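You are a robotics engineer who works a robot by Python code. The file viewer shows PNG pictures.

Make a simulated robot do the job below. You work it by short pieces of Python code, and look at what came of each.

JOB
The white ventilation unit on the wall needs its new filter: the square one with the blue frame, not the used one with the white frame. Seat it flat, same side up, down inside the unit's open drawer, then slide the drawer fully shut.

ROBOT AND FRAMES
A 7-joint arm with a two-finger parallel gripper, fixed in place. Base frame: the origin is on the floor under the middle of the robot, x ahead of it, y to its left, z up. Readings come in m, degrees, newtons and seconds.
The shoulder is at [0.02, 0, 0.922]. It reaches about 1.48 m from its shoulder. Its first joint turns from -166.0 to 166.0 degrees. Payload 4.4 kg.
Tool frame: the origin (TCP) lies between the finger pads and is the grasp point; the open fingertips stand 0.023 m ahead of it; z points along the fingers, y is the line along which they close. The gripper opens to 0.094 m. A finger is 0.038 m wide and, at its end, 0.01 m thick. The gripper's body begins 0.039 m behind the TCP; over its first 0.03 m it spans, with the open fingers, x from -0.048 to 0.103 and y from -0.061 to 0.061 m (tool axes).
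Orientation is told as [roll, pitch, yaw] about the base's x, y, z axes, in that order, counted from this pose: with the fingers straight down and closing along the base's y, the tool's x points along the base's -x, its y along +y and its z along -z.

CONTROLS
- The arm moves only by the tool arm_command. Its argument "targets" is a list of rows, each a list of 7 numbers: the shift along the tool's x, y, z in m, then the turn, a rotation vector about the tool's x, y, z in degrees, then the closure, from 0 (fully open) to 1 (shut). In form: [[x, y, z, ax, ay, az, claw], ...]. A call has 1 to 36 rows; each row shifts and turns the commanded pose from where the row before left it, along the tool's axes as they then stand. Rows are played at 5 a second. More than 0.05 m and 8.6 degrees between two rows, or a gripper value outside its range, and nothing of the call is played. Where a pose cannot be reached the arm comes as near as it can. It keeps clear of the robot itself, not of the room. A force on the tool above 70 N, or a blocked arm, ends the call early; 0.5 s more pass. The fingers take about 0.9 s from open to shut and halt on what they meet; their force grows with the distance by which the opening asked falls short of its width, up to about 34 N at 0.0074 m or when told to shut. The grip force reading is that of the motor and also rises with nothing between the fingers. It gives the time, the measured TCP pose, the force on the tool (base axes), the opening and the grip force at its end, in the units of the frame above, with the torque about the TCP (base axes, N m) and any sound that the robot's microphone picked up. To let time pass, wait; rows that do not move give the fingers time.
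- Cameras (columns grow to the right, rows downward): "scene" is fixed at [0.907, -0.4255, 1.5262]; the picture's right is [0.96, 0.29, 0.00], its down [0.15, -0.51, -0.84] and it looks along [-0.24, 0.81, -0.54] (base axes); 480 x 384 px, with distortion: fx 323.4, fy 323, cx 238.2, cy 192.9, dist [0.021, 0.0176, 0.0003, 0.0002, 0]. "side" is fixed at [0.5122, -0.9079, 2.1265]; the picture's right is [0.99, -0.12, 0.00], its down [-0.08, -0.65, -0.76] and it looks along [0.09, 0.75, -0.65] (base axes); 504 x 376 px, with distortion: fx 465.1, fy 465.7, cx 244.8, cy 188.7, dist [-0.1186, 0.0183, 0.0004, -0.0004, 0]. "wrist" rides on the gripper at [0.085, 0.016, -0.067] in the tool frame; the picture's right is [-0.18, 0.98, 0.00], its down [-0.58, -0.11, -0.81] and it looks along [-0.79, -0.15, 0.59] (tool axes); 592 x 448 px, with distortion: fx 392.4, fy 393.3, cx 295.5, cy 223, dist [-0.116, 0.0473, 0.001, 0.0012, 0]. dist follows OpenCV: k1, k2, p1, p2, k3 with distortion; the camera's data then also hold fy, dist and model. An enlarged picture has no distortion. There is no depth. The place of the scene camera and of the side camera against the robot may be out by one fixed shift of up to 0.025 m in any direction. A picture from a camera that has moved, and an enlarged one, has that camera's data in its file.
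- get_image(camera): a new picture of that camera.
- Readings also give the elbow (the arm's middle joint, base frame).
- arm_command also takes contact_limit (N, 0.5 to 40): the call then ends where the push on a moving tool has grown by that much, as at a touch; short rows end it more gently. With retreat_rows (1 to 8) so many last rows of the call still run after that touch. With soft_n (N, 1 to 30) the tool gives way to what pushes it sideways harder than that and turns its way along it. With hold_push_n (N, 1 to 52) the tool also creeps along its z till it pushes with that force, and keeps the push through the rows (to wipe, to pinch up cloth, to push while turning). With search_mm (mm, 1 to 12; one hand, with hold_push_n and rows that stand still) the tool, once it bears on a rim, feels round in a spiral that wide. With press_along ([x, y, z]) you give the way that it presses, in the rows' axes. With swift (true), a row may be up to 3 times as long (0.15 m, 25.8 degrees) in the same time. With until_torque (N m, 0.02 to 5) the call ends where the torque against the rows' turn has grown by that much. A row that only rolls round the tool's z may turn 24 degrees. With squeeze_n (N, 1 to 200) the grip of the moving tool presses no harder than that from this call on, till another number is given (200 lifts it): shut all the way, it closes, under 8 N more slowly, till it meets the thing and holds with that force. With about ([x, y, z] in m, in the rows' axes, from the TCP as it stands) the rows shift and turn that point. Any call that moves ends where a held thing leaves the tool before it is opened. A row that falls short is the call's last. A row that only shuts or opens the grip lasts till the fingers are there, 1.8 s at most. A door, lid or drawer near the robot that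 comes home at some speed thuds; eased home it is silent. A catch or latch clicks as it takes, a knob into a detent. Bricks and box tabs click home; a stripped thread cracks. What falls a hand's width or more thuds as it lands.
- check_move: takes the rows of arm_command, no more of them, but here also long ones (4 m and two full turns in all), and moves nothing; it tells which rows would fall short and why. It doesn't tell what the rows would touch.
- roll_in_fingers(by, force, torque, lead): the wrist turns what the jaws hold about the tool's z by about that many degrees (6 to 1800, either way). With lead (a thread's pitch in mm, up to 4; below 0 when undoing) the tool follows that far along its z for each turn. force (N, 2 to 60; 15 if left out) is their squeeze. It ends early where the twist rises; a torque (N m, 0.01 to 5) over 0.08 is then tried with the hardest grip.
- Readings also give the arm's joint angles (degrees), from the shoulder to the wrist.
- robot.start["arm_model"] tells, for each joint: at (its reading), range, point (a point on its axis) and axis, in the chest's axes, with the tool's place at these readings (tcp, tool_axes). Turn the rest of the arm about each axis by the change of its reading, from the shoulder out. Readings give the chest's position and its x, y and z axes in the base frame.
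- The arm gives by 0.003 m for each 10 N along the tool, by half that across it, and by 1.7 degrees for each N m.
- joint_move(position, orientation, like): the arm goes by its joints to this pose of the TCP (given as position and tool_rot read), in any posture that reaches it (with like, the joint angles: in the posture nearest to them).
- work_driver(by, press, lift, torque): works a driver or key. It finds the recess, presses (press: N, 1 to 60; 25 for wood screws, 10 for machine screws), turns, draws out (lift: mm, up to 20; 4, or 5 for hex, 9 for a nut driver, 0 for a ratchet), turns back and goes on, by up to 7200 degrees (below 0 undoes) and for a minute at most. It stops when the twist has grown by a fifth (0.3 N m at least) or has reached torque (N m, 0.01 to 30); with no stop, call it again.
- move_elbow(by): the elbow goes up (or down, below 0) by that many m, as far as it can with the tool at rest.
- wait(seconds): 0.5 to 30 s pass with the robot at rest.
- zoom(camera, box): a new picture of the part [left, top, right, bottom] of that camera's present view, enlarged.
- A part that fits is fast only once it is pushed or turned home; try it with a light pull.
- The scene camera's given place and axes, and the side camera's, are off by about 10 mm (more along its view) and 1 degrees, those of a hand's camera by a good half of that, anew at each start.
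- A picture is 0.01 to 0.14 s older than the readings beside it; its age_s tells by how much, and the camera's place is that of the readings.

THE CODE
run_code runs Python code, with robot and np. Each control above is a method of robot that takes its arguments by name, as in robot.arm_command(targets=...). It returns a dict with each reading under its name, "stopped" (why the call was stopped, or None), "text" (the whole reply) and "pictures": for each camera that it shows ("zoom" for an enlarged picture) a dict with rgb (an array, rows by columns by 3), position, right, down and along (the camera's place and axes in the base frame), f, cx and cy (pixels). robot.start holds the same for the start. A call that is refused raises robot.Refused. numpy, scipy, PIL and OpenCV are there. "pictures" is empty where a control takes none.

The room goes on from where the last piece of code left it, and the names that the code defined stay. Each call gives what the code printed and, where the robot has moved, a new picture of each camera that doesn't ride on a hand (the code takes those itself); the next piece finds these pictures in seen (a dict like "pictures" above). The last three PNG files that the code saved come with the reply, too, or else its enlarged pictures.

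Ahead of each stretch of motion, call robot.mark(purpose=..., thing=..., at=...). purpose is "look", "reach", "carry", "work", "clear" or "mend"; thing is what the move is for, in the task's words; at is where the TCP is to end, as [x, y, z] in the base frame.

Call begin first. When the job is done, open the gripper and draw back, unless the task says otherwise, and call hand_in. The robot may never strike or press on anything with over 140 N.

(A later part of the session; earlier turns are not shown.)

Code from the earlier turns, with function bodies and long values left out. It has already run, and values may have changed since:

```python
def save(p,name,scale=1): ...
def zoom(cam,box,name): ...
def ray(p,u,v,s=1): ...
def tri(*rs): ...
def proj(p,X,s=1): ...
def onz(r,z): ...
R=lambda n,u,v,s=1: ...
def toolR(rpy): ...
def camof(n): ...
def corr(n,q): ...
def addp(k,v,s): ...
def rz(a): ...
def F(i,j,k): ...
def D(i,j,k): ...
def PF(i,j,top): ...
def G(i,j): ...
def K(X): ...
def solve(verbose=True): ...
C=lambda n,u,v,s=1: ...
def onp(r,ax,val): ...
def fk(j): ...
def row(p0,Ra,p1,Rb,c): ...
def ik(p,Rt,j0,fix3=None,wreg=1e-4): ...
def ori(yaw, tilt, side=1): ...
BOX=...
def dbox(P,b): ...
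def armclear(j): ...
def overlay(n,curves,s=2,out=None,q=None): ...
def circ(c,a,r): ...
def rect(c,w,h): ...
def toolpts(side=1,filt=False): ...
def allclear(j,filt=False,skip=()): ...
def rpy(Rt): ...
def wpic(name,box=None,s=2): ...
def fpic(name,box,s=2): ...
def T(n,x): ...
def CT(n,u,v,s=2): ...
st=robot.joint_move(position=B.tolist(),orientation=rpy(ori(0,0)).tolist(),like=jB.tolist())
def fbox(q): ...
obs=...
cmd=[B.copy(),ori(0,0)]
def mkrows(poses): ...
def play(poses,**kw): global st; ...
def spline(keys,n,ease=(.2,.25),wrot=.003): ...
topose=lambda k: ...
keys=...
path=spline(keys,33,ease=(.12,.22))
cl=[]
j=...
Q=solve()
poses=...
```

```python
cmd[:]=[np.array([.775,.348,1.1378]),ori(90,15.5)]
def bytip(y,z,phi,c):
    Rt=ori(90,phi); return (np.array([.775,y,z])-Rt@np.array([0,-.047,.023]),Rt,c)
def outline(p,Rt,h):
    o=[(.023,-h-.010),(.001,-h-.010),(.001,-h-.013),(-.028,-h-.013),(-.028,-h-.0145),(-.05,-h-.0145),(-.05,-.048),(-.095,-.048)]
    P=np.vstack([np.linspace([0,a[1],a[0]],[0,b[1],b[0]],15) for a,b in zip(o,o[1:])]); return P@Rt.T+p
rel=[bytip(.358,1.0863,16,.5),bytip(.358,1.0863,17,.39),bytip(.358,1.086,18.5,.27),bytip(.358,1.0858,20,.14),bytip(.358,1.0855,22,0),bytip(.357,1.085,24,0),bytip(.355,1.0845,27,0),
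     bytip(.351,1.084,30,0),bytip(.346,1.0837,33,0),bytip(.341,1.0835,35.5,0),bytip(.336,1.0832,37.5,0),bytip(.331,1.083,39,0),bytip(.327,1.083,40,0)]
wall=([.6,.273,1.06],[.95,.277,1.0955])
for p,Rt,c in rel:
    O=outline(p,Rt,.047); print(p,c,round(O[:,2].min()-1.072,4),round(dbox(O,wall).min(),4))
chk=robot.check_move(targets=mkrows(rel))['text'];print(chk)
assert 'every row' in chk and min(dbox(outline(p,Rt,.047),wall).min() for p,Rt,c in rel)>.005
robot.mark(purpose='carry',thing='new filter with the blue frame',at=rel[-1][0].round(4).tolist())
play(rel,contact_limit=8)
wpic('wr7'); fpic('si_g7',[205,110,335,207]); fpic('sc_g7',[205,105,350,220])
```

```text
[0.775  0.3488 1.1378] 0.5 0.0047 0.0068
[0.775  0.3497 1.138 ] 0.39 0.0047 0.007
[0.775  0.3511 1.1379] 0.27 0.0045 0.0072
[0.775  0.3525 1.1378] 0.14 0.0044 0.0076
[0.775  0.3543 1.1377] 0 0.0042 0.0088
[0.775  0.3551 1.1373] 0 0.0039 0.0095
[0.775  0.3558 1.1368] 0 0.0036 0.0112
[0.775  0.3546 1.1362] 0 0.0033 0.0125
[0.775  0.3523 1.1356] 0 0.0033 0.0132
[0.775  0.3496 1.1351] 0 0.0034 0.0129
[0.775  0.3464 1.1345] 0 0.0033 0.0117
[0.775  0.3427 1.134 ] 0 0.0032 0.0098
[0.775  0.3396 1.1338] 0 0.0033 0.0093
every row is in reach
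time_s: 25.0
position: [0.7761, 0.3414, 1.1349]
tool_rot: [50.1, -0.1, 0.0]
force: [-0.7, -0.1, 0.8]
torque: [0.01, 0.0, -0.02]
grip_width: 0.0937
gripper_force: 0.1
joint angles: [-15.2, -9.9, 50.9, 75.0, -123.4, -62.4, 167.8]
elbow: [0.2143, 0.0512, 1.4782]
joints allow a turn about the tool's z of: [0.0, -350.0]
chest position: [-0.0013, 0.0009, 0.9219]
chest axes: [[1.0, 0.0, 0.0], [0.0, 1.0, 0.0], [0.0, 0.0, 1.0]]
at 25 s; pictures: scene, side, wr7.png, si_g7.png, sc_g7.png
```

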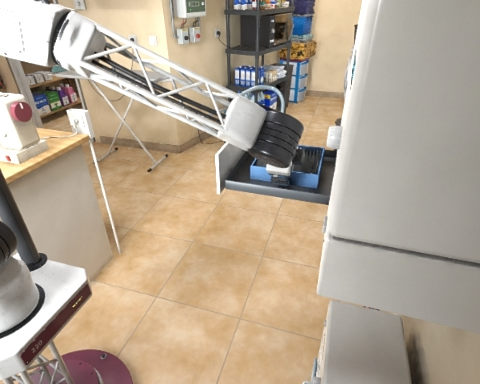

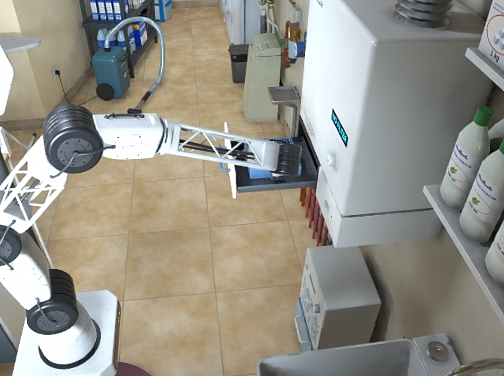

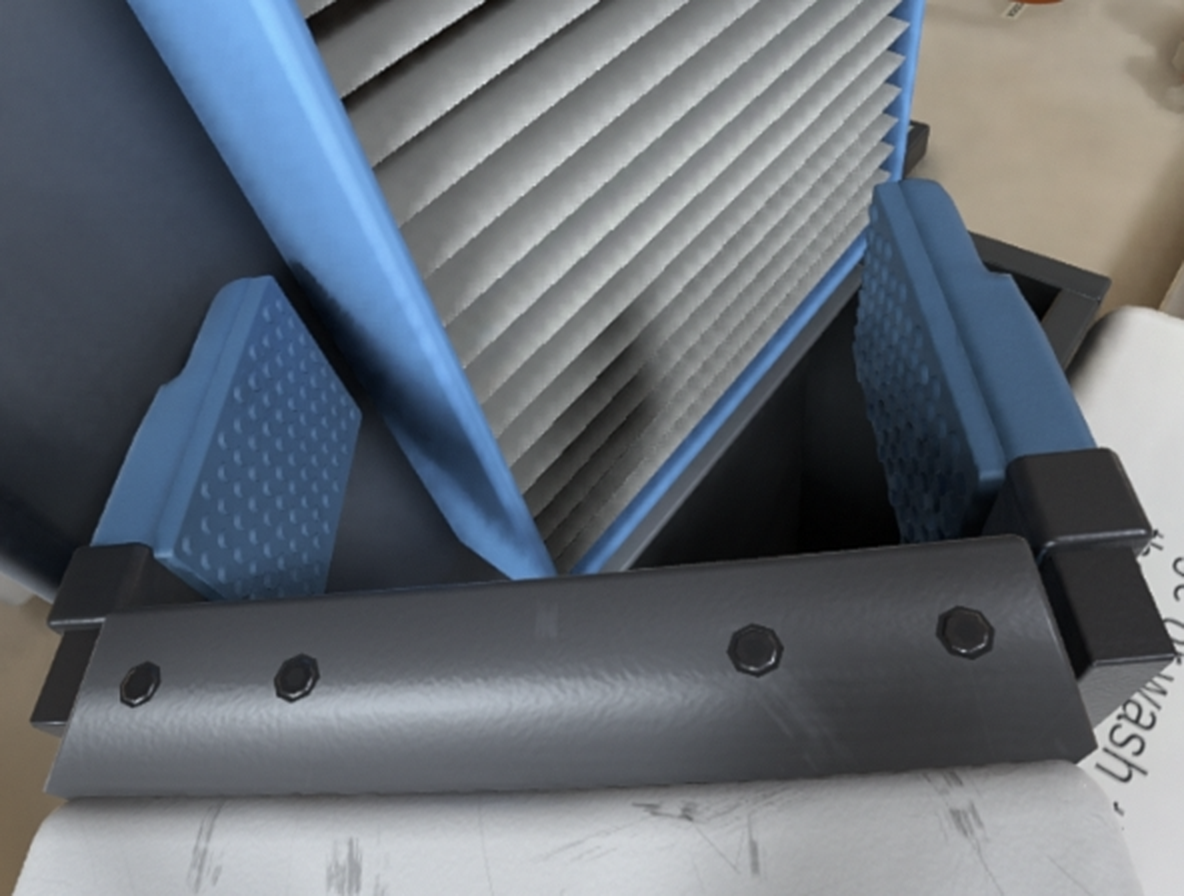

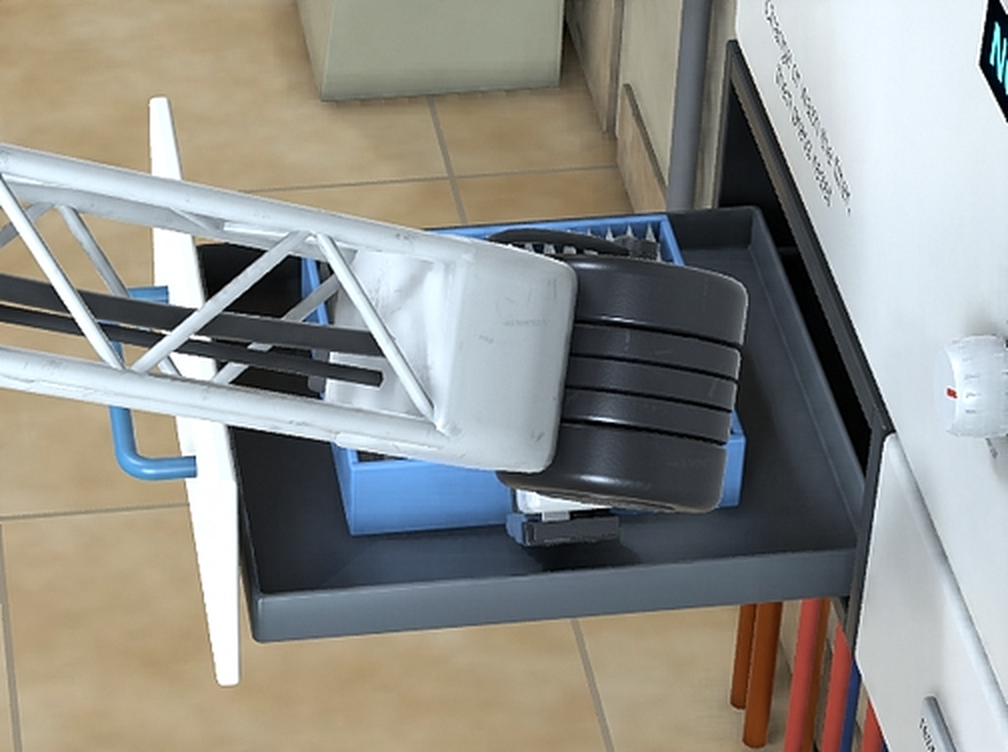

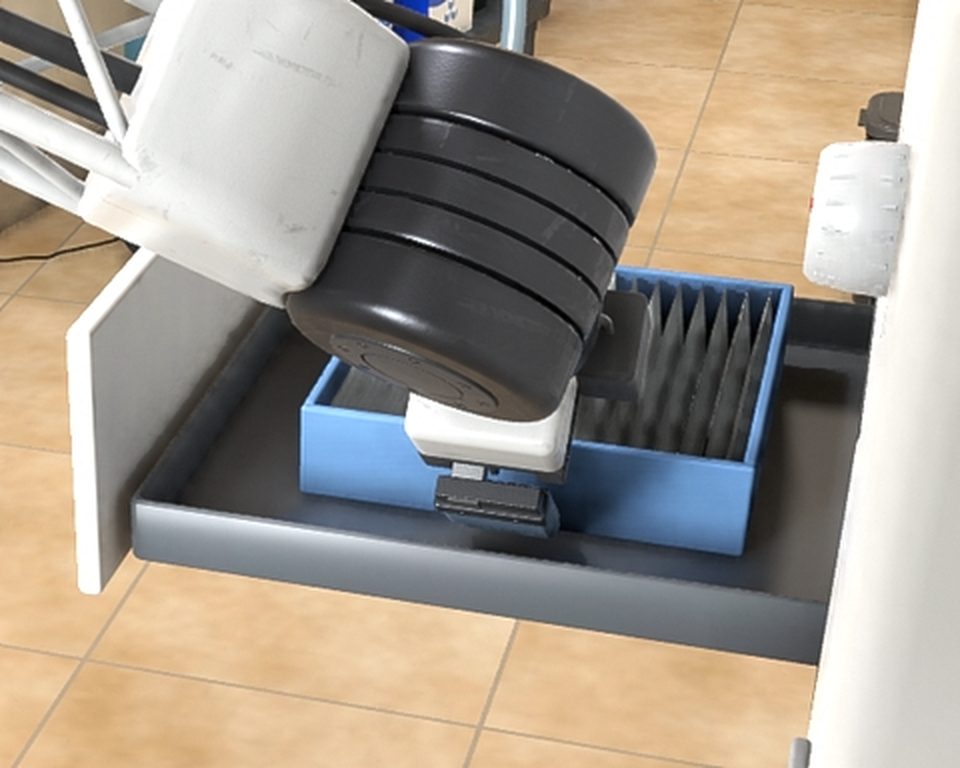

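```python
print('near-right bottom',tri(C('wr7',457,537,2),C('sc_g7',743,555,2),C('si_g7',740,505,2)))
print('near-left top',tri(C('sc_g7',300,405,2),C('si_g7',350,463,2)),'bottom',onz(C('sc_g7',300,489,2),1.072),onz(C('si_g7',351,535,2),1.072))
print('far-right top',tri(C('sc_g7',795,285,2),C('si_g7',667,213,2)),onz(C('sc_g7',795,285,2),1.1115))
print('slot frame far top',tri(C('wr6',865,215,2),C('wr7',1112,280,2),C('wr5',795,208,2),C('si_d',728,41,2)))
print('slot inner far top',tri(C('wr6',829,236,2),C('wr7',1061,289,2)))
BOX['filter']=([.685,.336,1.072],[.865,.516,1.112]); BOX['tray']=([.63,.272,1.065],[.92,.278,1.095])
keys=[[.775,.3396,1.1338,90,40,0],[.773,.315,1.172,89,39,0],[.745,.295,1.235,77,35,.2],[.65,.315,1.262,48,28,.8],[.565,.365,1.228,18,22,1],[.558,.398,1.17,3,20,1],[.58,.405,1.153,0,20,1]]
path=spline(keys,20,ease=(.2,.25))
j=np.array(st['joint angles'])
for k in path:
    p,Rt,c=topose(k); j,e=ik(p,Rt,j); h=.047*(1-c)+.012
    Fp=np.array([[x,y,z] for x in np.linspace(-.02,.02,5) for y in (-h,h) for z in np.linspace(-.04,.023,7)]+[[x,y,z] for x in np.linspace(-.048,.028,6) for y in (-.048,0,.048) for z in np.linspace(-.1,-.039,5)]+[[x,y,z] for x in(.08,.1,.118) for y in(-.005,.04) for z in(-.052,-.075,-.1)])@Rt.T+p
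    print(k.round(3),j.round(0),allclear(j)[0],min((round(float(dbox(Fp,b).min()),3),n) for n,b in BOX.items()))
rows=mkrows([topose(k) for k in path]); print(np.linalg.norm(np.array(rows)[:,:3],axis=1).max(),np.linalg.norm(np.array(rows)[:,3:6],axis=1).max())
print(robot.check_move(targets=mkrows([topose(k) for k in list(path)+[[.88,.405,1.153,0,20,1]]]))['text'])
```

```text
near-right bottom (array([0.8654, 0.3368, 1.0713]), array([0.0024, 0.0012, 0.0012]))
near-left top (array([0.6855, 0.3387, 1.1115]), array([0.001, 0.001])) bottom [0.6857 0.3381 1.072 ] [0.6867 0.3373 1.072 ]
far-right top (array([0.8658, 0.5174, 1.11  ]), array([0.0001, 0.0001])) [0.8659 0.5142 1.1115]
slot frame far top (array([0.9001, 0.5605, 1.1779]), array([0.0007, 0.0017, 0.0012, 0.0006]))
slot inner far top (array([0.8784, 0.5212, 1.1657]), array([0.0003, 0.0003]))
[ 0.775  0.335  1.14  89.972 39.908  0.   ] [ -15.  -10.   51.   75. -124.  -63.  168.] (0.055, 'tray') (0.012, 'tray')
[ 0.774  0.327  1.152 89.744 39.637  0.   ] [ -14.  -11.   50.   75. -124.  -64.  168.] (0.057, 'knob') (0.016, 'tray')
[ 0.773  0.315  1.171 89.026 39.022  0.   ] [ -13.  -11.   50.   75. -124.  -65.  169.] (0.055, 'knob') (0.024, 'tray')
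[ 0.767  0.305  1.198 86.181 37.805  0.038] [ -13.  -13.   49.   76. -123.  -64.  171.] (0.063, 'knob') (0.045, 'tray')
[ 0.756  0.297  1.222 81.301 36.266  0.123] [ -12.  -16.   49.   78. -121.  -61.  174.] (0.085, 'knob') (0.071, 'tray')
[ 0.739  0.295  1.239 74.798 34.375  0.243] [ -13.  -19.   49.   81. -118.  -56.  177.] (0.1, 'plate') (0.084, 'plate')
[ 0.717  0.298  1.249 68.051 32.615  0.399] [ -14.  -23.   50.   84. -116.  -50.  180.] (0.091, 'plate') (0.071, 'plate')
[ 0.695  0.303  1.256 61.429 31.023  0.558] [ -16.  -27.   50.   87. -114.  -42.  184.] (0.085, 'plate') (0.065, 'plate')
[ 0.672  0.309  1.26  54.744 29.493  0.699] [ -18.  -30.   50.   90. -113.  -35.  187.] (0.084, 'plate') (0.063, 'plate')
[ 0.649  0.315  1.262 47.797 27.956  0.802] [ -21.  -33.   49.   94. -112.  -26.  191.] (0.085, 'plate') (0.062, 'plate')
[ 0.627  0.323  1.26  41.038 26.48   0.868] [ -24.  -34.   48.   98. -112.  -16.  196.] (0.09, 'plate') (0.062, 'plate')
[ 0.605  0.334  1.254 34.647 25.118  0.923] [ -28.  -34.   44.  102. -112.   -7.  199.] (0.098, 'plate') (0.059, 'plate')
[ 0.585  0.345  1.246 28.21  23.813  0.967] [ -32.  -32.   39.  107. -108.    4.  200.] (0.108, 'plate') (0.054, 'plate')
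[ 0.569  0.359  1.234 21.319 22.543  0.996] [ -37.  -31.   38.  110. -104.   15.  200.] (0.115, 'plate') (0.051, 'plate')
[ 0.562  0.373  1.218 14.146 21.383  1.   ] [ -41.  -30.   39.  109. -101.   25.  203.] (0.115, 'plate') (0.044, 'plate')
[ 0.559  0.386  1.195  8.305 20.482  1.   ] [ -44.  -28.   41.  108. -100.   33.  206.] (0.107, 'handle') (0.039, 'plate')
[ 0.558  0.395  1.176  4.112 20.035  1.   ] [-46. -27.  42. 108. -99.  39. 208.] (0.095, 'handle') (0.034, 'plate')
[ 0.564  0.402  1.162  1.468 20.     1.   ] [-46. -25.  43. 107. -98.  42. 210.] (0.083, 'handle') (0.023, 'handle')
[ 0.575  0.404  1.156  0.44  20.     1.   ] [-46. -24.  43. 106. -98.  43. 210.] (0.071, 'handle') (0.017, 'handle')
[ 0.58   0.405  1.153 -0.    20.     1.   ] [-46. -24.  44. 105. -98.  43. 211.] (0.065, 'handle') (0.012, 'plate')
0.02929064663424708 7.266489501163387
would fall short: row 17, 18, 19, 20, 21 (row 17: joint 3, 7 at its end (1 is at the shoulder); short by 0.013 m and 3.0 degrees; another posture of the arm reaches the last pose)
at 25 s; pictures: scene, side
```

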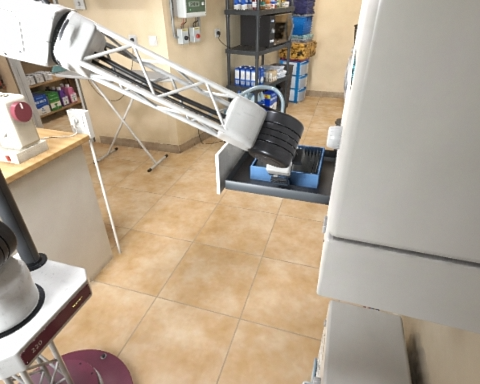

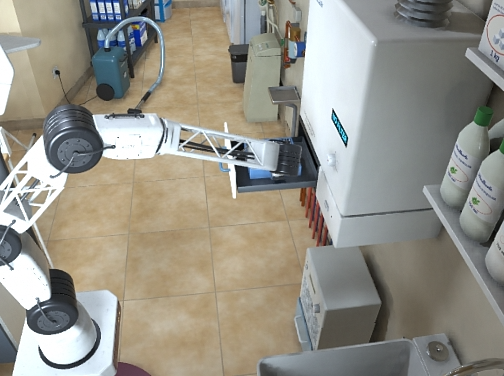

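```python
keys=[[.775,.3396,1.1338,90,40,0],[.773,.315,1.174,89,37,0],[.745,.295,1.237,80,25,.2],[.655,.31,1.262,58,8,.75],[.572,.36,1.228,33,2,1],[.558,.398,1.172,18,4,1],[.578,.412,1.15,15,5,1]]
path=spline(keys,21,ease=(.2,.25))
def simulate(path):
    j=np.array(st['joint angles'])
    for k in path:
        p,Rt,c=topose(k); j,e=ik(p,Rt,j); h=.047*(1-c)+.012
        Fp=np.array([[x,y,z] for x in np.linspace(-.02,.02,5) for y in (-h,h) for z in np.linspace(-.04,.023,7)]+[[x,y,z] for x in np.linspace(-.048,.028,6) for y in (-.048,0,.048) for z in np.linspace(-.1,-.039,5)]+[[x,y,z] for x in(.08,.1,.118) for y in(-.005,.04) for z in(-.052,-.075,-.1)])@Rt.T+p
        print(np.array(k).round(3),j.round(0),allclear(j)[0],min((round(float(dbox(Fp,b).min()),3),n) for n,b in BOX.items()))
simulate(list(path)+[[.72,.412,1.15,15,5,1],[.865,.412,1.15,15,5,1]])
rows=mkrows([topose(k) for k in path]); print(np.linalg.norm(np.array(rows)[:,:3],axis=1).max(),np.linalg.norm(np.array(rows)[:,3:6],axis=1).max())
print(robot.check_move(targets=mkrows([topose(k) for k in list(path)+[[.88,.412,1.15,15,5,1]]]))['text'])
```

```text
[ 0.775  0.336  1.139 89.978 39.766  0.   ] [ -15.  -10.   51.   75. -123.  -63.  168.] (0.054, 'tray') (0.012, 'tray')
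[ 0.775  0.328  1.15  89.801 39.102  0.   ] [ -14.  -10.   50.   75. -123.  -64.  168.] (0.058, 'knob') (0.016, 'tray')
[ 0.774  0.318  1.168 89.257 37.652  0.   ] [ -13.  -11.   50.   75. -122.  -65.  168.] (0.054, 'knob') (0.023, 'tray')
[ 0.77   0.308  1.191 87.785 34.78   0.018] [ -12.  -13.   50.   76. -119.  -66.  168.] (0.056, 'knob') (0.038, 'tray')
[ 0.761  0.3    1.214 84.945 30.817  0.082] [ -11.  -15.   50.   77. -115.  -65.  168.] (0.07, 'knob') (0.061, 'filter')
[ 0.749  0.295  1.234 81.084 26.182  0.175] [ -11.  -18.   51.   79. -109.  -63.  167.] (0.092, 'knob') (0.077, 'filter')
[ 0.731  0.296  1.245 76.25  21.175  0.298] [ -11.  -22.   53.   81. -102.  -60.  166.] (0.087, 'plate') (0.075, 'plate')
[ 0.71   0.299  1.253 71.359 16.681  0.437] [-12. -26.  55.  84. -95. -56. 164.] (0.073, 'plate') (0.06, 'plate')
[ 0.689  0.302  1.258 66.315 12.69   0.575] [-13. -30.  57.  87. -88. -51. 161.] (0.061, 'plate') (0.051, 'plate')
[ 0.666  0.307  1.261 60.949  9.334  0.699] [-15. -35.  59.  89. -80. -46. 157.] (0.055, 'plate') (0.049, 'plate')
[ 0.644  0.313  1.261 55.148  6.944  0.792] [-18. -40.  62.  91. -72. -39. 152.] (0.052, 'plate') (0.047, 'plate')
[ 0.622  0.323  1.257 49.634  5.07   0.868] [-21. -45.  66.  91. -63. -32. 146.] (0.056, 'plate') (0.041, 'plate')
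[ 0.602  0.334  1.249 44.223  3.545  0.933] [-25. -52.  72.  90. -51. -25. 137.] (0.066, 'plate') (0.035, 'plate')
[ 0.584  0.347  1.239 38.6    2.431  0.981] [-29. -61.  84.  84. -35. -17. 123.] (0.078, 'plate') (0.042, 'plate')
[ 0.571  0.361  1.227 32.377  2.006  1.   ] [-33. -60.  81.  88.   3. -17.  87.] (0.089, 'plate') (0.046, 'plate')
[ 0.564  0.375  1.209 26.365  2.494  1.   ] [-37. -52.  73.  94.  28. -24.  65.] (0.088, 'handle') (0.035, 'plate')
[ 0.559  0.388  1.189 21.335  3.298  1.   ] [-41. -47.  69.  96.  40. -31.  55.] (0.084, 'handle') (0.031, 'plate')
[ 0.558  0.398  1.172 17.921  4.019  1.   ] [-43. -45.  68.  97.  47. -35.  51.] (0.08, 'handle') (0.033, 'plate')
[ 0.566  0.406  1.16  16.132  4.532  1.   ] [-43. -43.  68.  96.  49. -37.  49.] (0.069, 'handle') (0.024, 'plate')
[ 0.574  0.41   1.153 15.333  4.842  1.   ] [-43. -41.  68.  95.  50. -38.  49.] (0.06, 'handle') (0.016, 'plate')
[ 0.578  0.412  1.15  15.     5.     1.   ] [-43. -41.  68.  95.  50. -38.  49.] (0.055, 'handle') (0.012, 'plate')
[ 0.72   0.412  1.15  15.     5.     1.   ] [-35. -30.  70.  81.  39. -32.  57.] (-0.059, 'plate') (0.0, 'filter')
[ 0.865  0.412  1.15  15.     5.     1.   ] [-28. -17.  69.  67.  31. -26.  63.] (-0.029, 'plate') (0.0, 'filter')
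0.025969457786807957 6.958462269844004
every row is in reach
at 25 s; pictures: scene, side
```

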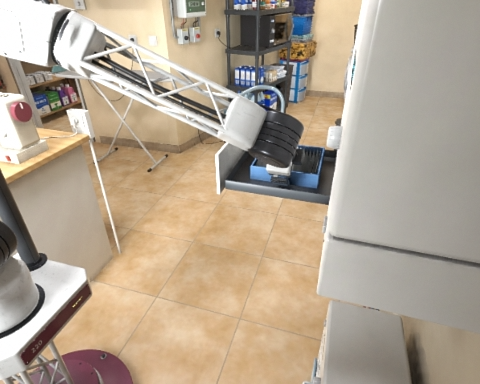

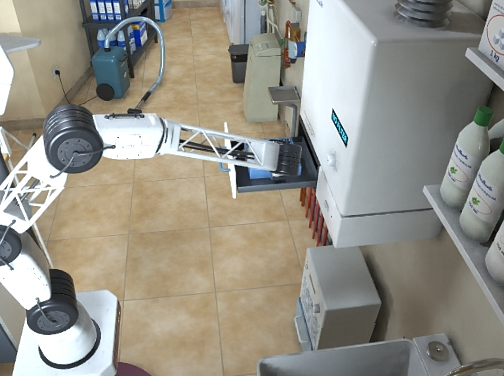

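```python
print('bench foot',onz(C('sc_t',92,346,2),0),onz(C('sc_t',8,446,2),0))
keys=[[.775,.3396,1.1338,90,40,0],[.773,.315,1.174,89,37,0],[.745,.30,1.24,82,23,.2],[.66,.32,1.275,63,2,.75],[.578,.365,1.238,41,-7,1],[.56,.40,1.175,26,-3,1],[.578,.413,1.15,20,0,1]]
path=spline(keys,21,ease=(.2,.3))
simulate(list(path)+[[.72,.413,1.15,20,0,1],[.865,.413,1.15,20,0,1]])
rows=mkrows([topose(k) for k in path]); print(np.linalg.norm(np.array(rows)[:,:3],axis=1).max(),np.linalg.norm(np.array(rows)[:,3:6],axis=1).max())
print(robot.check_move(targets=mkrows([topose(k) for k in list(path)+[[.88,.413,1.15,20,0,1]]]))['text'])
```

```text
bench foot [-0.4066  0.8824  0.    ] [-0.3946  0.6554  0.    ]
[ 0.775  0.336  1.139 89.975 39.79   0.   ] [ -15.  -10.   51.   75. -123.  -63.  168.] (0.054, 'tray') (0.012, 'tray')
[ 0.775  0.328  1.151 89.782 39.122  0.   ] [ -14.  -11.   50.   75. -123.  -64.  168.] (0.057, 'knob') (0.016, 'tray')
[ 0.773  0.317  1.169 89.201 37.546  0.   ] [ -13.  -11.   50.   75. -122.  -65.  168.] (0.053, 'knob') (0.023, 'tray')
[ 0.769  0.309  1.194 87.835 34.178  0.022] [ -12.  -13.   50.   76. -119.  -66.  168.] (0.057, 'knob') (0.041, 'tray')
[ 0.76   0.303  1.218 85.531 29.331  0.091] [ -11.  -15.   50.   77. -113.  -66.  167.] (0.07, 'knob') (0.06, 'filter')
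[ 0.747  0.3    1.238 82.44  23.711  0.187] [ -11.  -18.   51.   79. -107.  -65.  166.] (0.091, 'knob') (0.078, 'filter')
[ 0.729  0.302  1.252 78.457 17.806  0.312] [-11. -21.  53.  81. -99. -63. 163.] (0.088, 'plate') (0.078, 'plate')
[ 0.71   0.306  1.263 74.152 12.332  0.455] [-12. -25.  55.  83. -91. -60. 161.] (0.074, 'plate') (0.066, 'plate')
[ 0.688  0.311  1.271 69.529  7.322  0.597] [-13. -30.  57.  86. -83. -56. 157.] (0.062, 'plate') (0.059, 'plate')
[ 0.666  0.318  1.275 64.462  2.98   0.723] [-15. -34.  59.  88. -74. -52. 152.] (0.054, 'plate') (0.058, 'plate')
[ 0.643  0.326  1.273 59.073 -0.389  0.816] [-18. -39.  62.  90. -65. -46. 146.] (0.047, 'plate') (0.054, 'plate')
[ 0.621  0.336  1.266 53.933 -3.214  0.894] [-21. -43.  66.  91. -54. -42. 138.] (0.048, 'plate') (0.043, 'plate')
[ 0.6    0.348  1.256 48.715 -5.48   0.957] [-25. -48.  70.  92. -42. -37. 128.] (0.056, 'plate') (0.034, 'plate')
[ 0.582  0.36   1.243 43.032 -6.878  0.997] [-29. -52.  74.  91. -26. -33. 114.] (0.068, 'plate') (0.033, 'plate')
[ 0.571  0.374  1.225 37.034 -6.593  1.   ] [-33. -54.  76.  92.  -8. -31.  97.] (0.076, 'handle') (0.044, 'plate')
[ 0.564  0.386  1.203 32.077 -5.235  1.   ] [-36. -52.  75.  93.   8. -32.  83.] (0.072, 'handle') (0.032, 'plate')
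[ 0.561  0.395  1.184 28.036 -3.763  1.   ] [-39. -50.  74.  94.  20. -34.  73.] (0.07, 'handle') (0.027, 'plate')
[ 0.561  0.403  1.169 24.579 -2.422  1.   ] [-41. -47.  73.  95.  28. -36.  66.] (0.067, 'handle') (0.027, 'plate')
[ 0.568  0.408  1.159 22.216 -1.252  1.   ] [-41. -45.  72.  95.  33. -37.  63.] (0.059, 'handle') (0.02, 'plate')
[ 0.575  0.411  1.153 20.757 -0.438  1.   ] [-42. -44.  72.  94.  35. -38.  61.] (0.053, 'handle') (0.015, 'plate')
[ 0.578  0.413  1.15  20.    -0.     1.   ] [-42. -43.  71.  94.  37. -38.  60.] (0.05, 'handle') (0.012, 'plate')
[ 0.72   0.413  1.15  20.     0.     1.   ] [-33. -32.  73.  80.  24. -34.  69.] (-0.06, 'plate') (0.0, 'filter')
[ 0.865  0.413  1.15  20.     0.     1.   ] [-27. -18.  70.  66.  15. -30.  77.] (-0.041, 'plate') (0.0, 'filter')
0.026678915678380447 7.122038906751883
every row is in reach
at 25 s; pictures: scene, side
```

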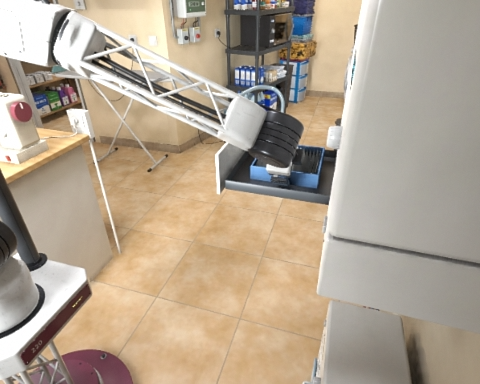

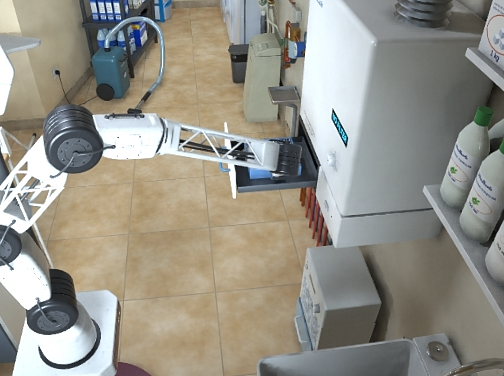

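```python
robot.mark(purpose='reach',thing="the ventilation unit's drawer",at=[.578,.413,1.15])
play([topose(k) for k in path])
wpic('wr8'); fpic('si_g8',[205,110,335,207]); fpic('sc_g8',[205,105,350,220])
```

```text
time_s: 29.5
position: [0.5776, 0.4139, 1.1501]
tool_rot: [90.2, 0.1, -69.8]
force: [0.5, -0.6, -0.6]
torque: [0.02, 0.01, 0.02]
grip_width: 0.0002
gripper_force: 26.6
joint angles: [-41.9, -48.0, 78.2, 89.7, 38.5, -36.4, 57.4]
elbow: [-0.0091, -0.0265, 1.4163]
joints allow a turn about the tool's z of: [120.0, -240.0]
chest position: [-0.0013, 0.0009, 0.9219]
chest axes: [[1.0, 0.0, 0.0], [0.0, 1.0, 0.0], [0.0, 0.0, 1.0]]
at 30 s; pictures: scene, side, wr8.png, si_g8.png, sc_g8.png
```

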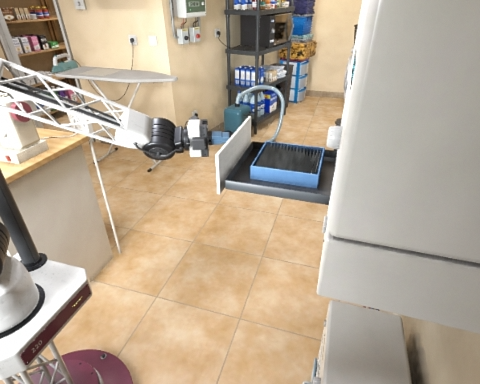

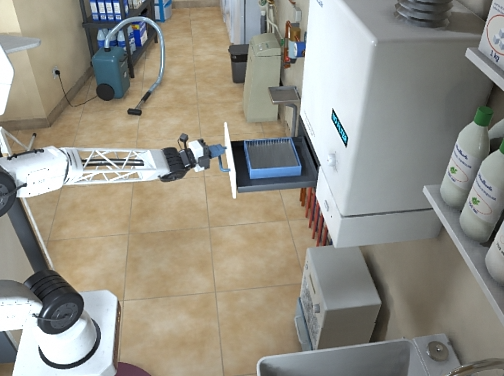

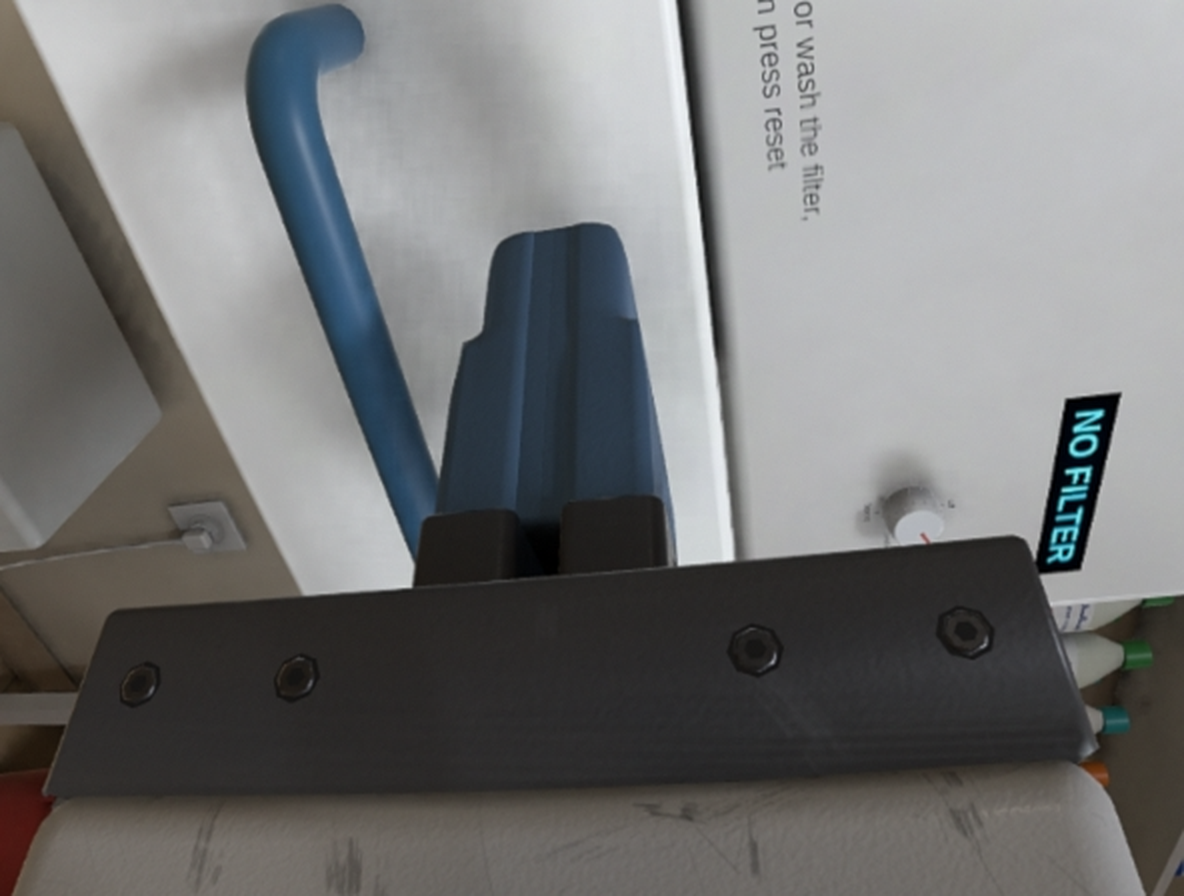

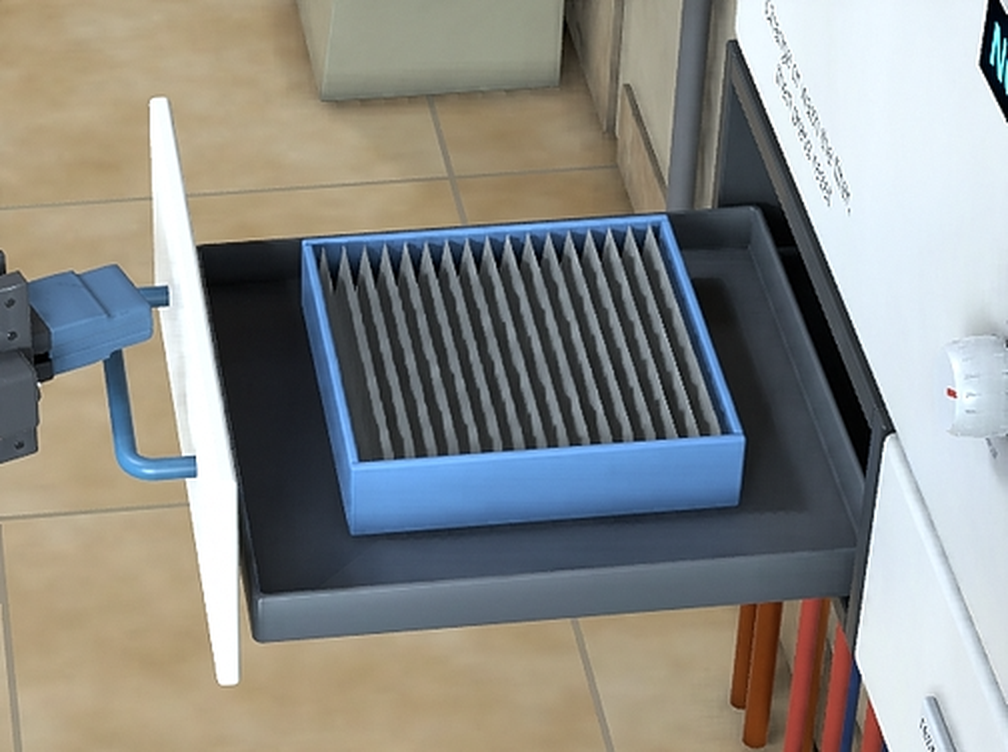

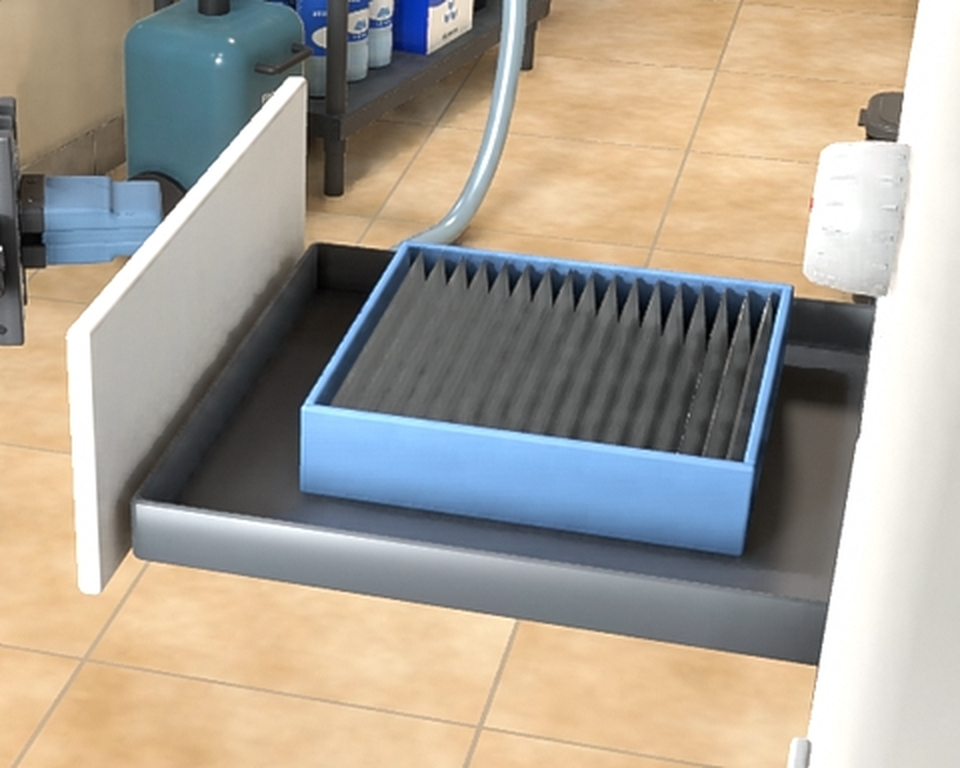

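```python
robot.mark(purpose='work',thing="the ventilation unit's drawer",at=[.87,.413,1.15])
xs=[.585,.592,.601,.614,.632,.654,.678,.702,.726,.75,.773,.794,.812,.826,.836,.843]
play([([x,.413,1.15],ori(20,0),1) for x in xs])
if st['stopped'] is None and abs(st['force'][0])<15:
    play([([x,.413,1.15],ori(20,0),1) for x in np.arange(.847,.892,.004)],contact_limit=10)
wpic('wr9'); fpic('si_g9',[255,110,365,207]); fpic('sc_g9',[270,115,370,220])
```

```text
time_s: 33.0
position: [0.8436, 0.4133, 1.1508]
tool_rot: [90.2, 0.1, -70.1]
force: [-0.3, -0.2, -0.1]
torque: [0.0, 0.03, -0.01]
grip_width: 0.0002
gripper_force: 26.1
joint angles: [-28.3, -25.1, 80.6, 60.4, 18.8, -27.3, 73.3]
elbow: [0.1647, 0.0761, 1.38]
joints allow a turn about the tool's z of: [100.0, -250.0]
chest position: [-0.0013, 0.0009, 0.9219]
chest axes: [[1.0, 0.0, 0.0], [0.0, 1.0, 0.0], [0.0, 0.0, 1.0]]
time_s: 34.7
position: [0.8597, 0.412, 1.1487]
tool_rot: [90.2, 0.1, -70.2]
force: [0.1, -1.1, -0.8]
torque: [-0.02, 0.01, -0.01]
grip_width: 0.0002
gripper_force: 27.0
joint angles: [-27.7, -23.2, 80.2, 58.8, 17.7, -27.0, 74.2]
elbow: [0.1787, 0.0825, 1.3756]
joints allow a turn about the tool's z of: [100.0, -250.0]
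chest position: [-0.0013, 0.0009, 0.9219]
chest axes: [[1.0, 0.0, 0.0], [0.0, 1.0, 0.0], [0.0, 0.0, 1.0]]
heard: thud
stopped in row 6: the force on the tool changed by as much as was asked; the commanded pose now lies on the row's line, as far along as the tool got
at 35 s; pictures: scene, side, wr9.png, si_g9.png, sc_g9.png
```

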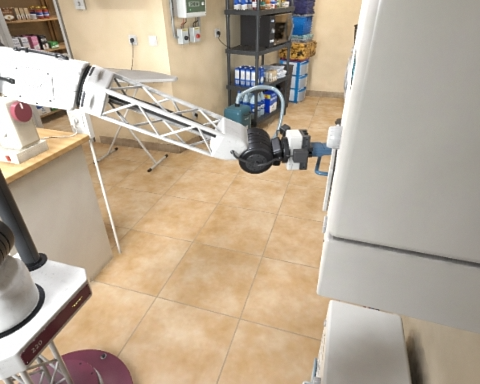

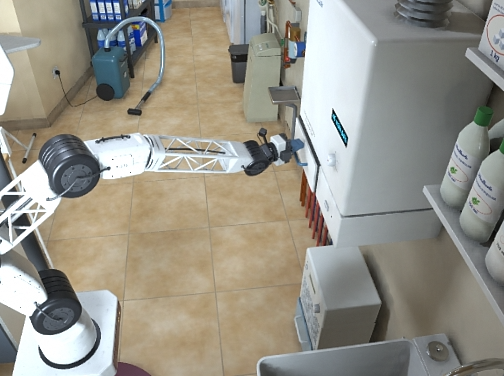

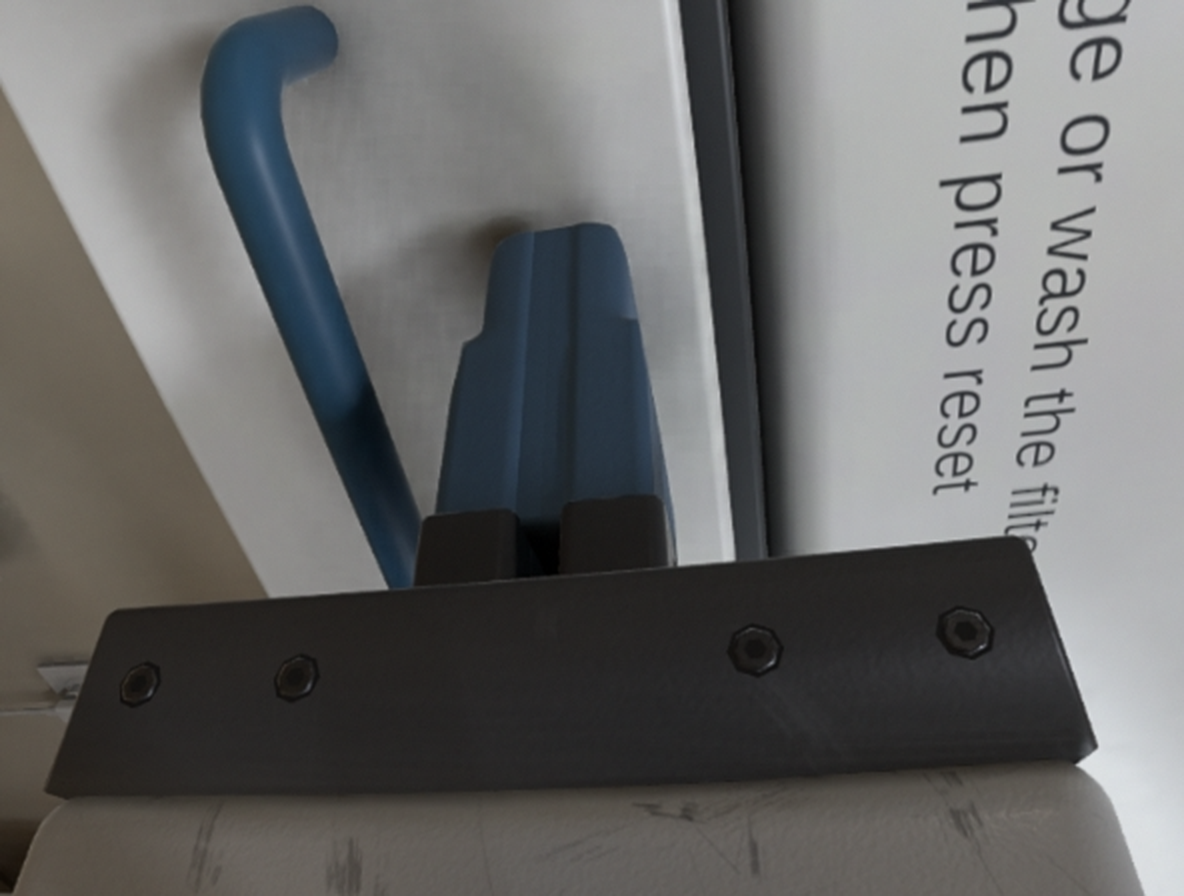

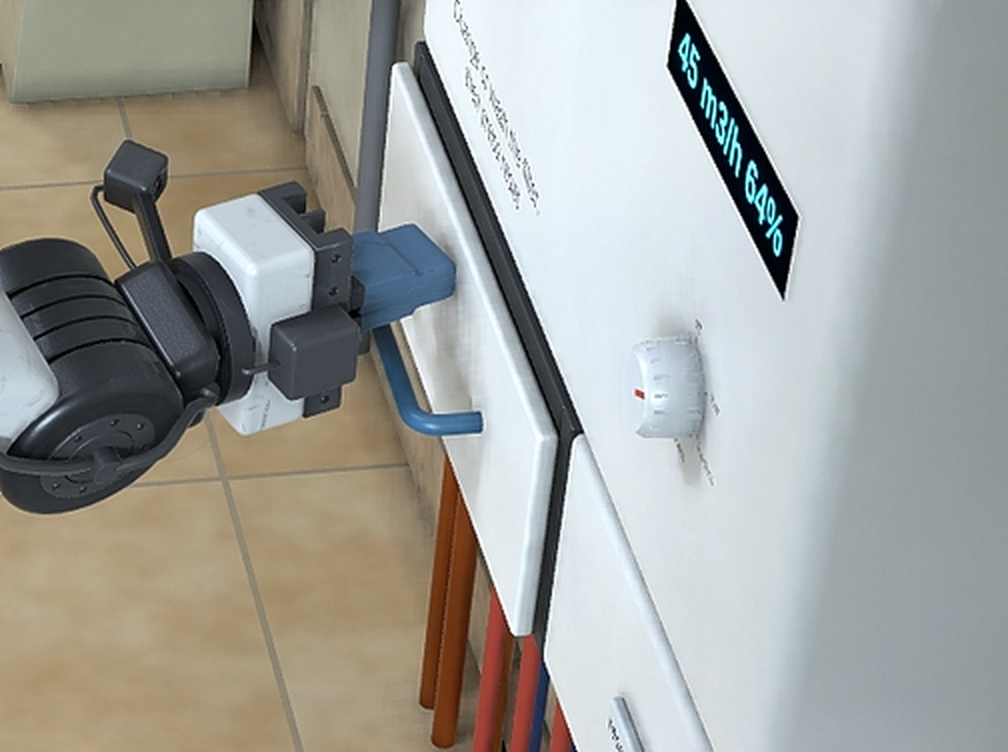

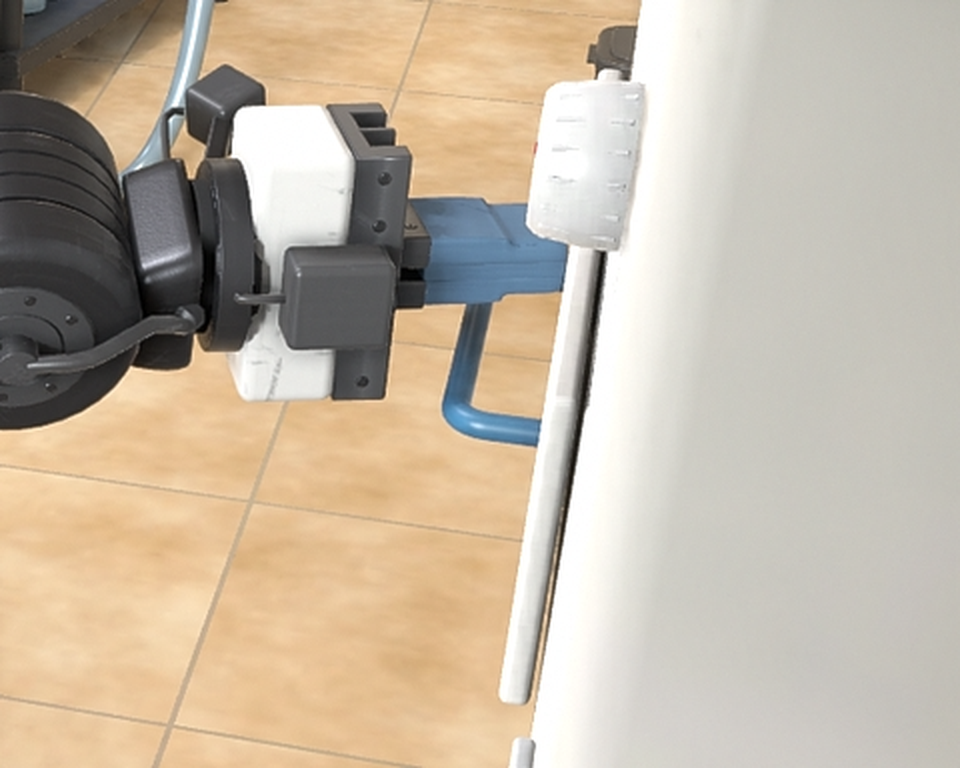

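```python
fpic('sc_gap',[305,165,355,220]); 
for nm,n,u,v in (('plate outer','sc_g9',499,695),('plate inner','sc_g9',530,695),('frame edge','sc_g9',536,680)): print(nm,onp(C(n,u,v,2),1,.258))
print('plate centre near bottom now',onp(C('sc_g9',514,702,2),1,.258),'before',onp(C('sc_d',90,593,2),1,.258))
print('side: now',onp(C('si_g9',521,636,2),1,.258),'before',onp(C('si_d',228,686,2),1,.258))
print('frame near top',onz(C('si_g9',572,432,2),1.178),'far top',onz(C('si_g9',416,43,2),1.178),'plate inner near top',onz(C('si_g9',557,434,2),1.171),'far',onz(C('si_g9',409,62,2),1.171))
```

```text
plate outer [0.8879 0.258  1.0612]
plate inner [0.8976 0.258  1.0632]
frame edge [0.8986 0.258  1.0693]
plate centre near bottom now [0.893  0.258  1.0594] before [0.6224 0.258  1.0578]
side: now [0.8917 0.258  1.0595] before [0.6221 0.258  1.0581]
frame near top [0.9002 0.2526 1.178 ] far top [0.8994 0.5612 1.178 ] plate inner near top [0.8965 0.2606 1.171 ] far [0.8953 0.5556 1.171 ]
at 35 s; pictures: sc_gap.png
```

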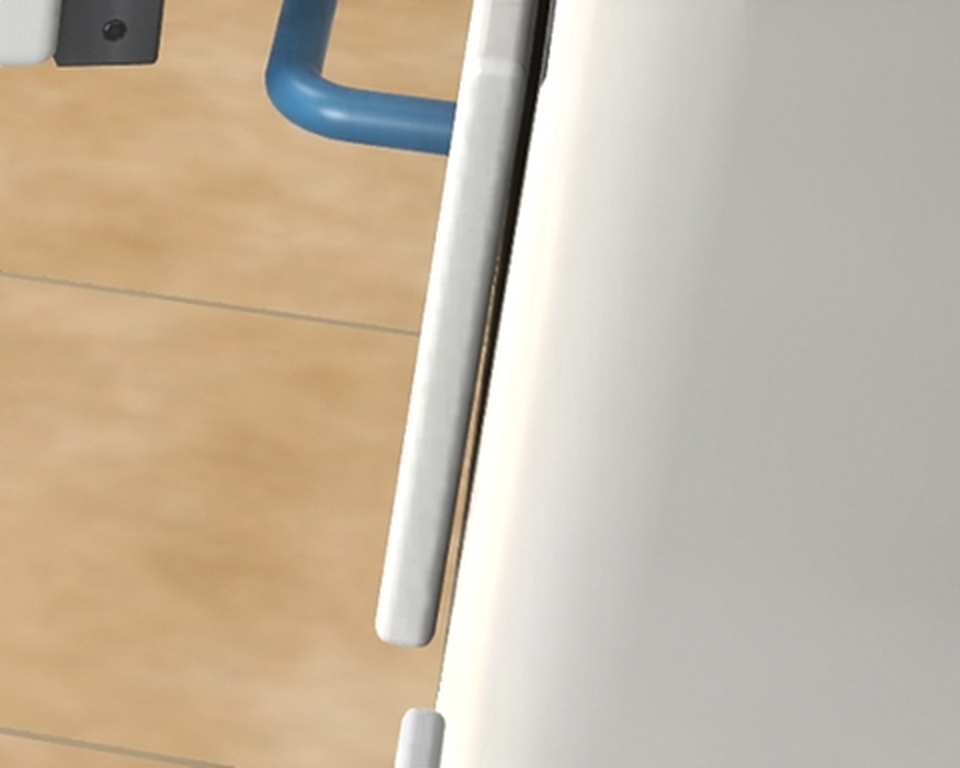

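```python
robot.mark(purpose='clear',thing="the ventilation unit's drawer",at=[.72,.40,1.18])
play([([x,y,z],ori(20,0),c) for x,y,z,c in ((.852,.412,1.15,1),(.834,.411,1.154,1),(.808,.409,1.16,1),(.78,.406,1.167,.75),(.755,.403,1.173,.5),(.736,.401,1.177,.25),(.724,.4,1.179,0),(.72,.4,1.18,0))])
wpic('wr10'); fpic('si_g10',[255,110,365,207]); fpic('sc_gap2',[305,165,355,220])
```

```text
time_s: 36.7
position: [0.7204, 0.4009, 1.1817]
tool_rot: [90.0, 0.1, -69.9]
force: [-0.1, -0.2, -0.1]
torque: [0.0, -0.01, 0.0]
grip_width: 0.0937
gripper_force: 0.0
joint angles: [-32.4, -38.0, 79.0, 75.0, 26.1, -28.6, 66.8]
elbow: [0.0633, 0.0265, 1.4124]
joints allow a turn about the tool's z of: [110.0, -240.0]
chest position: [-0.0013, 0.0009, 0.9219]
chest axes: [[1.0, 0.0, 0.0], [0.0, 1.0, 0.0], [0.0, 0.0, 1.0]]
at 37 s; pictures: scene, side, wr10.png, si_g10.png, sc_gap2.png
```

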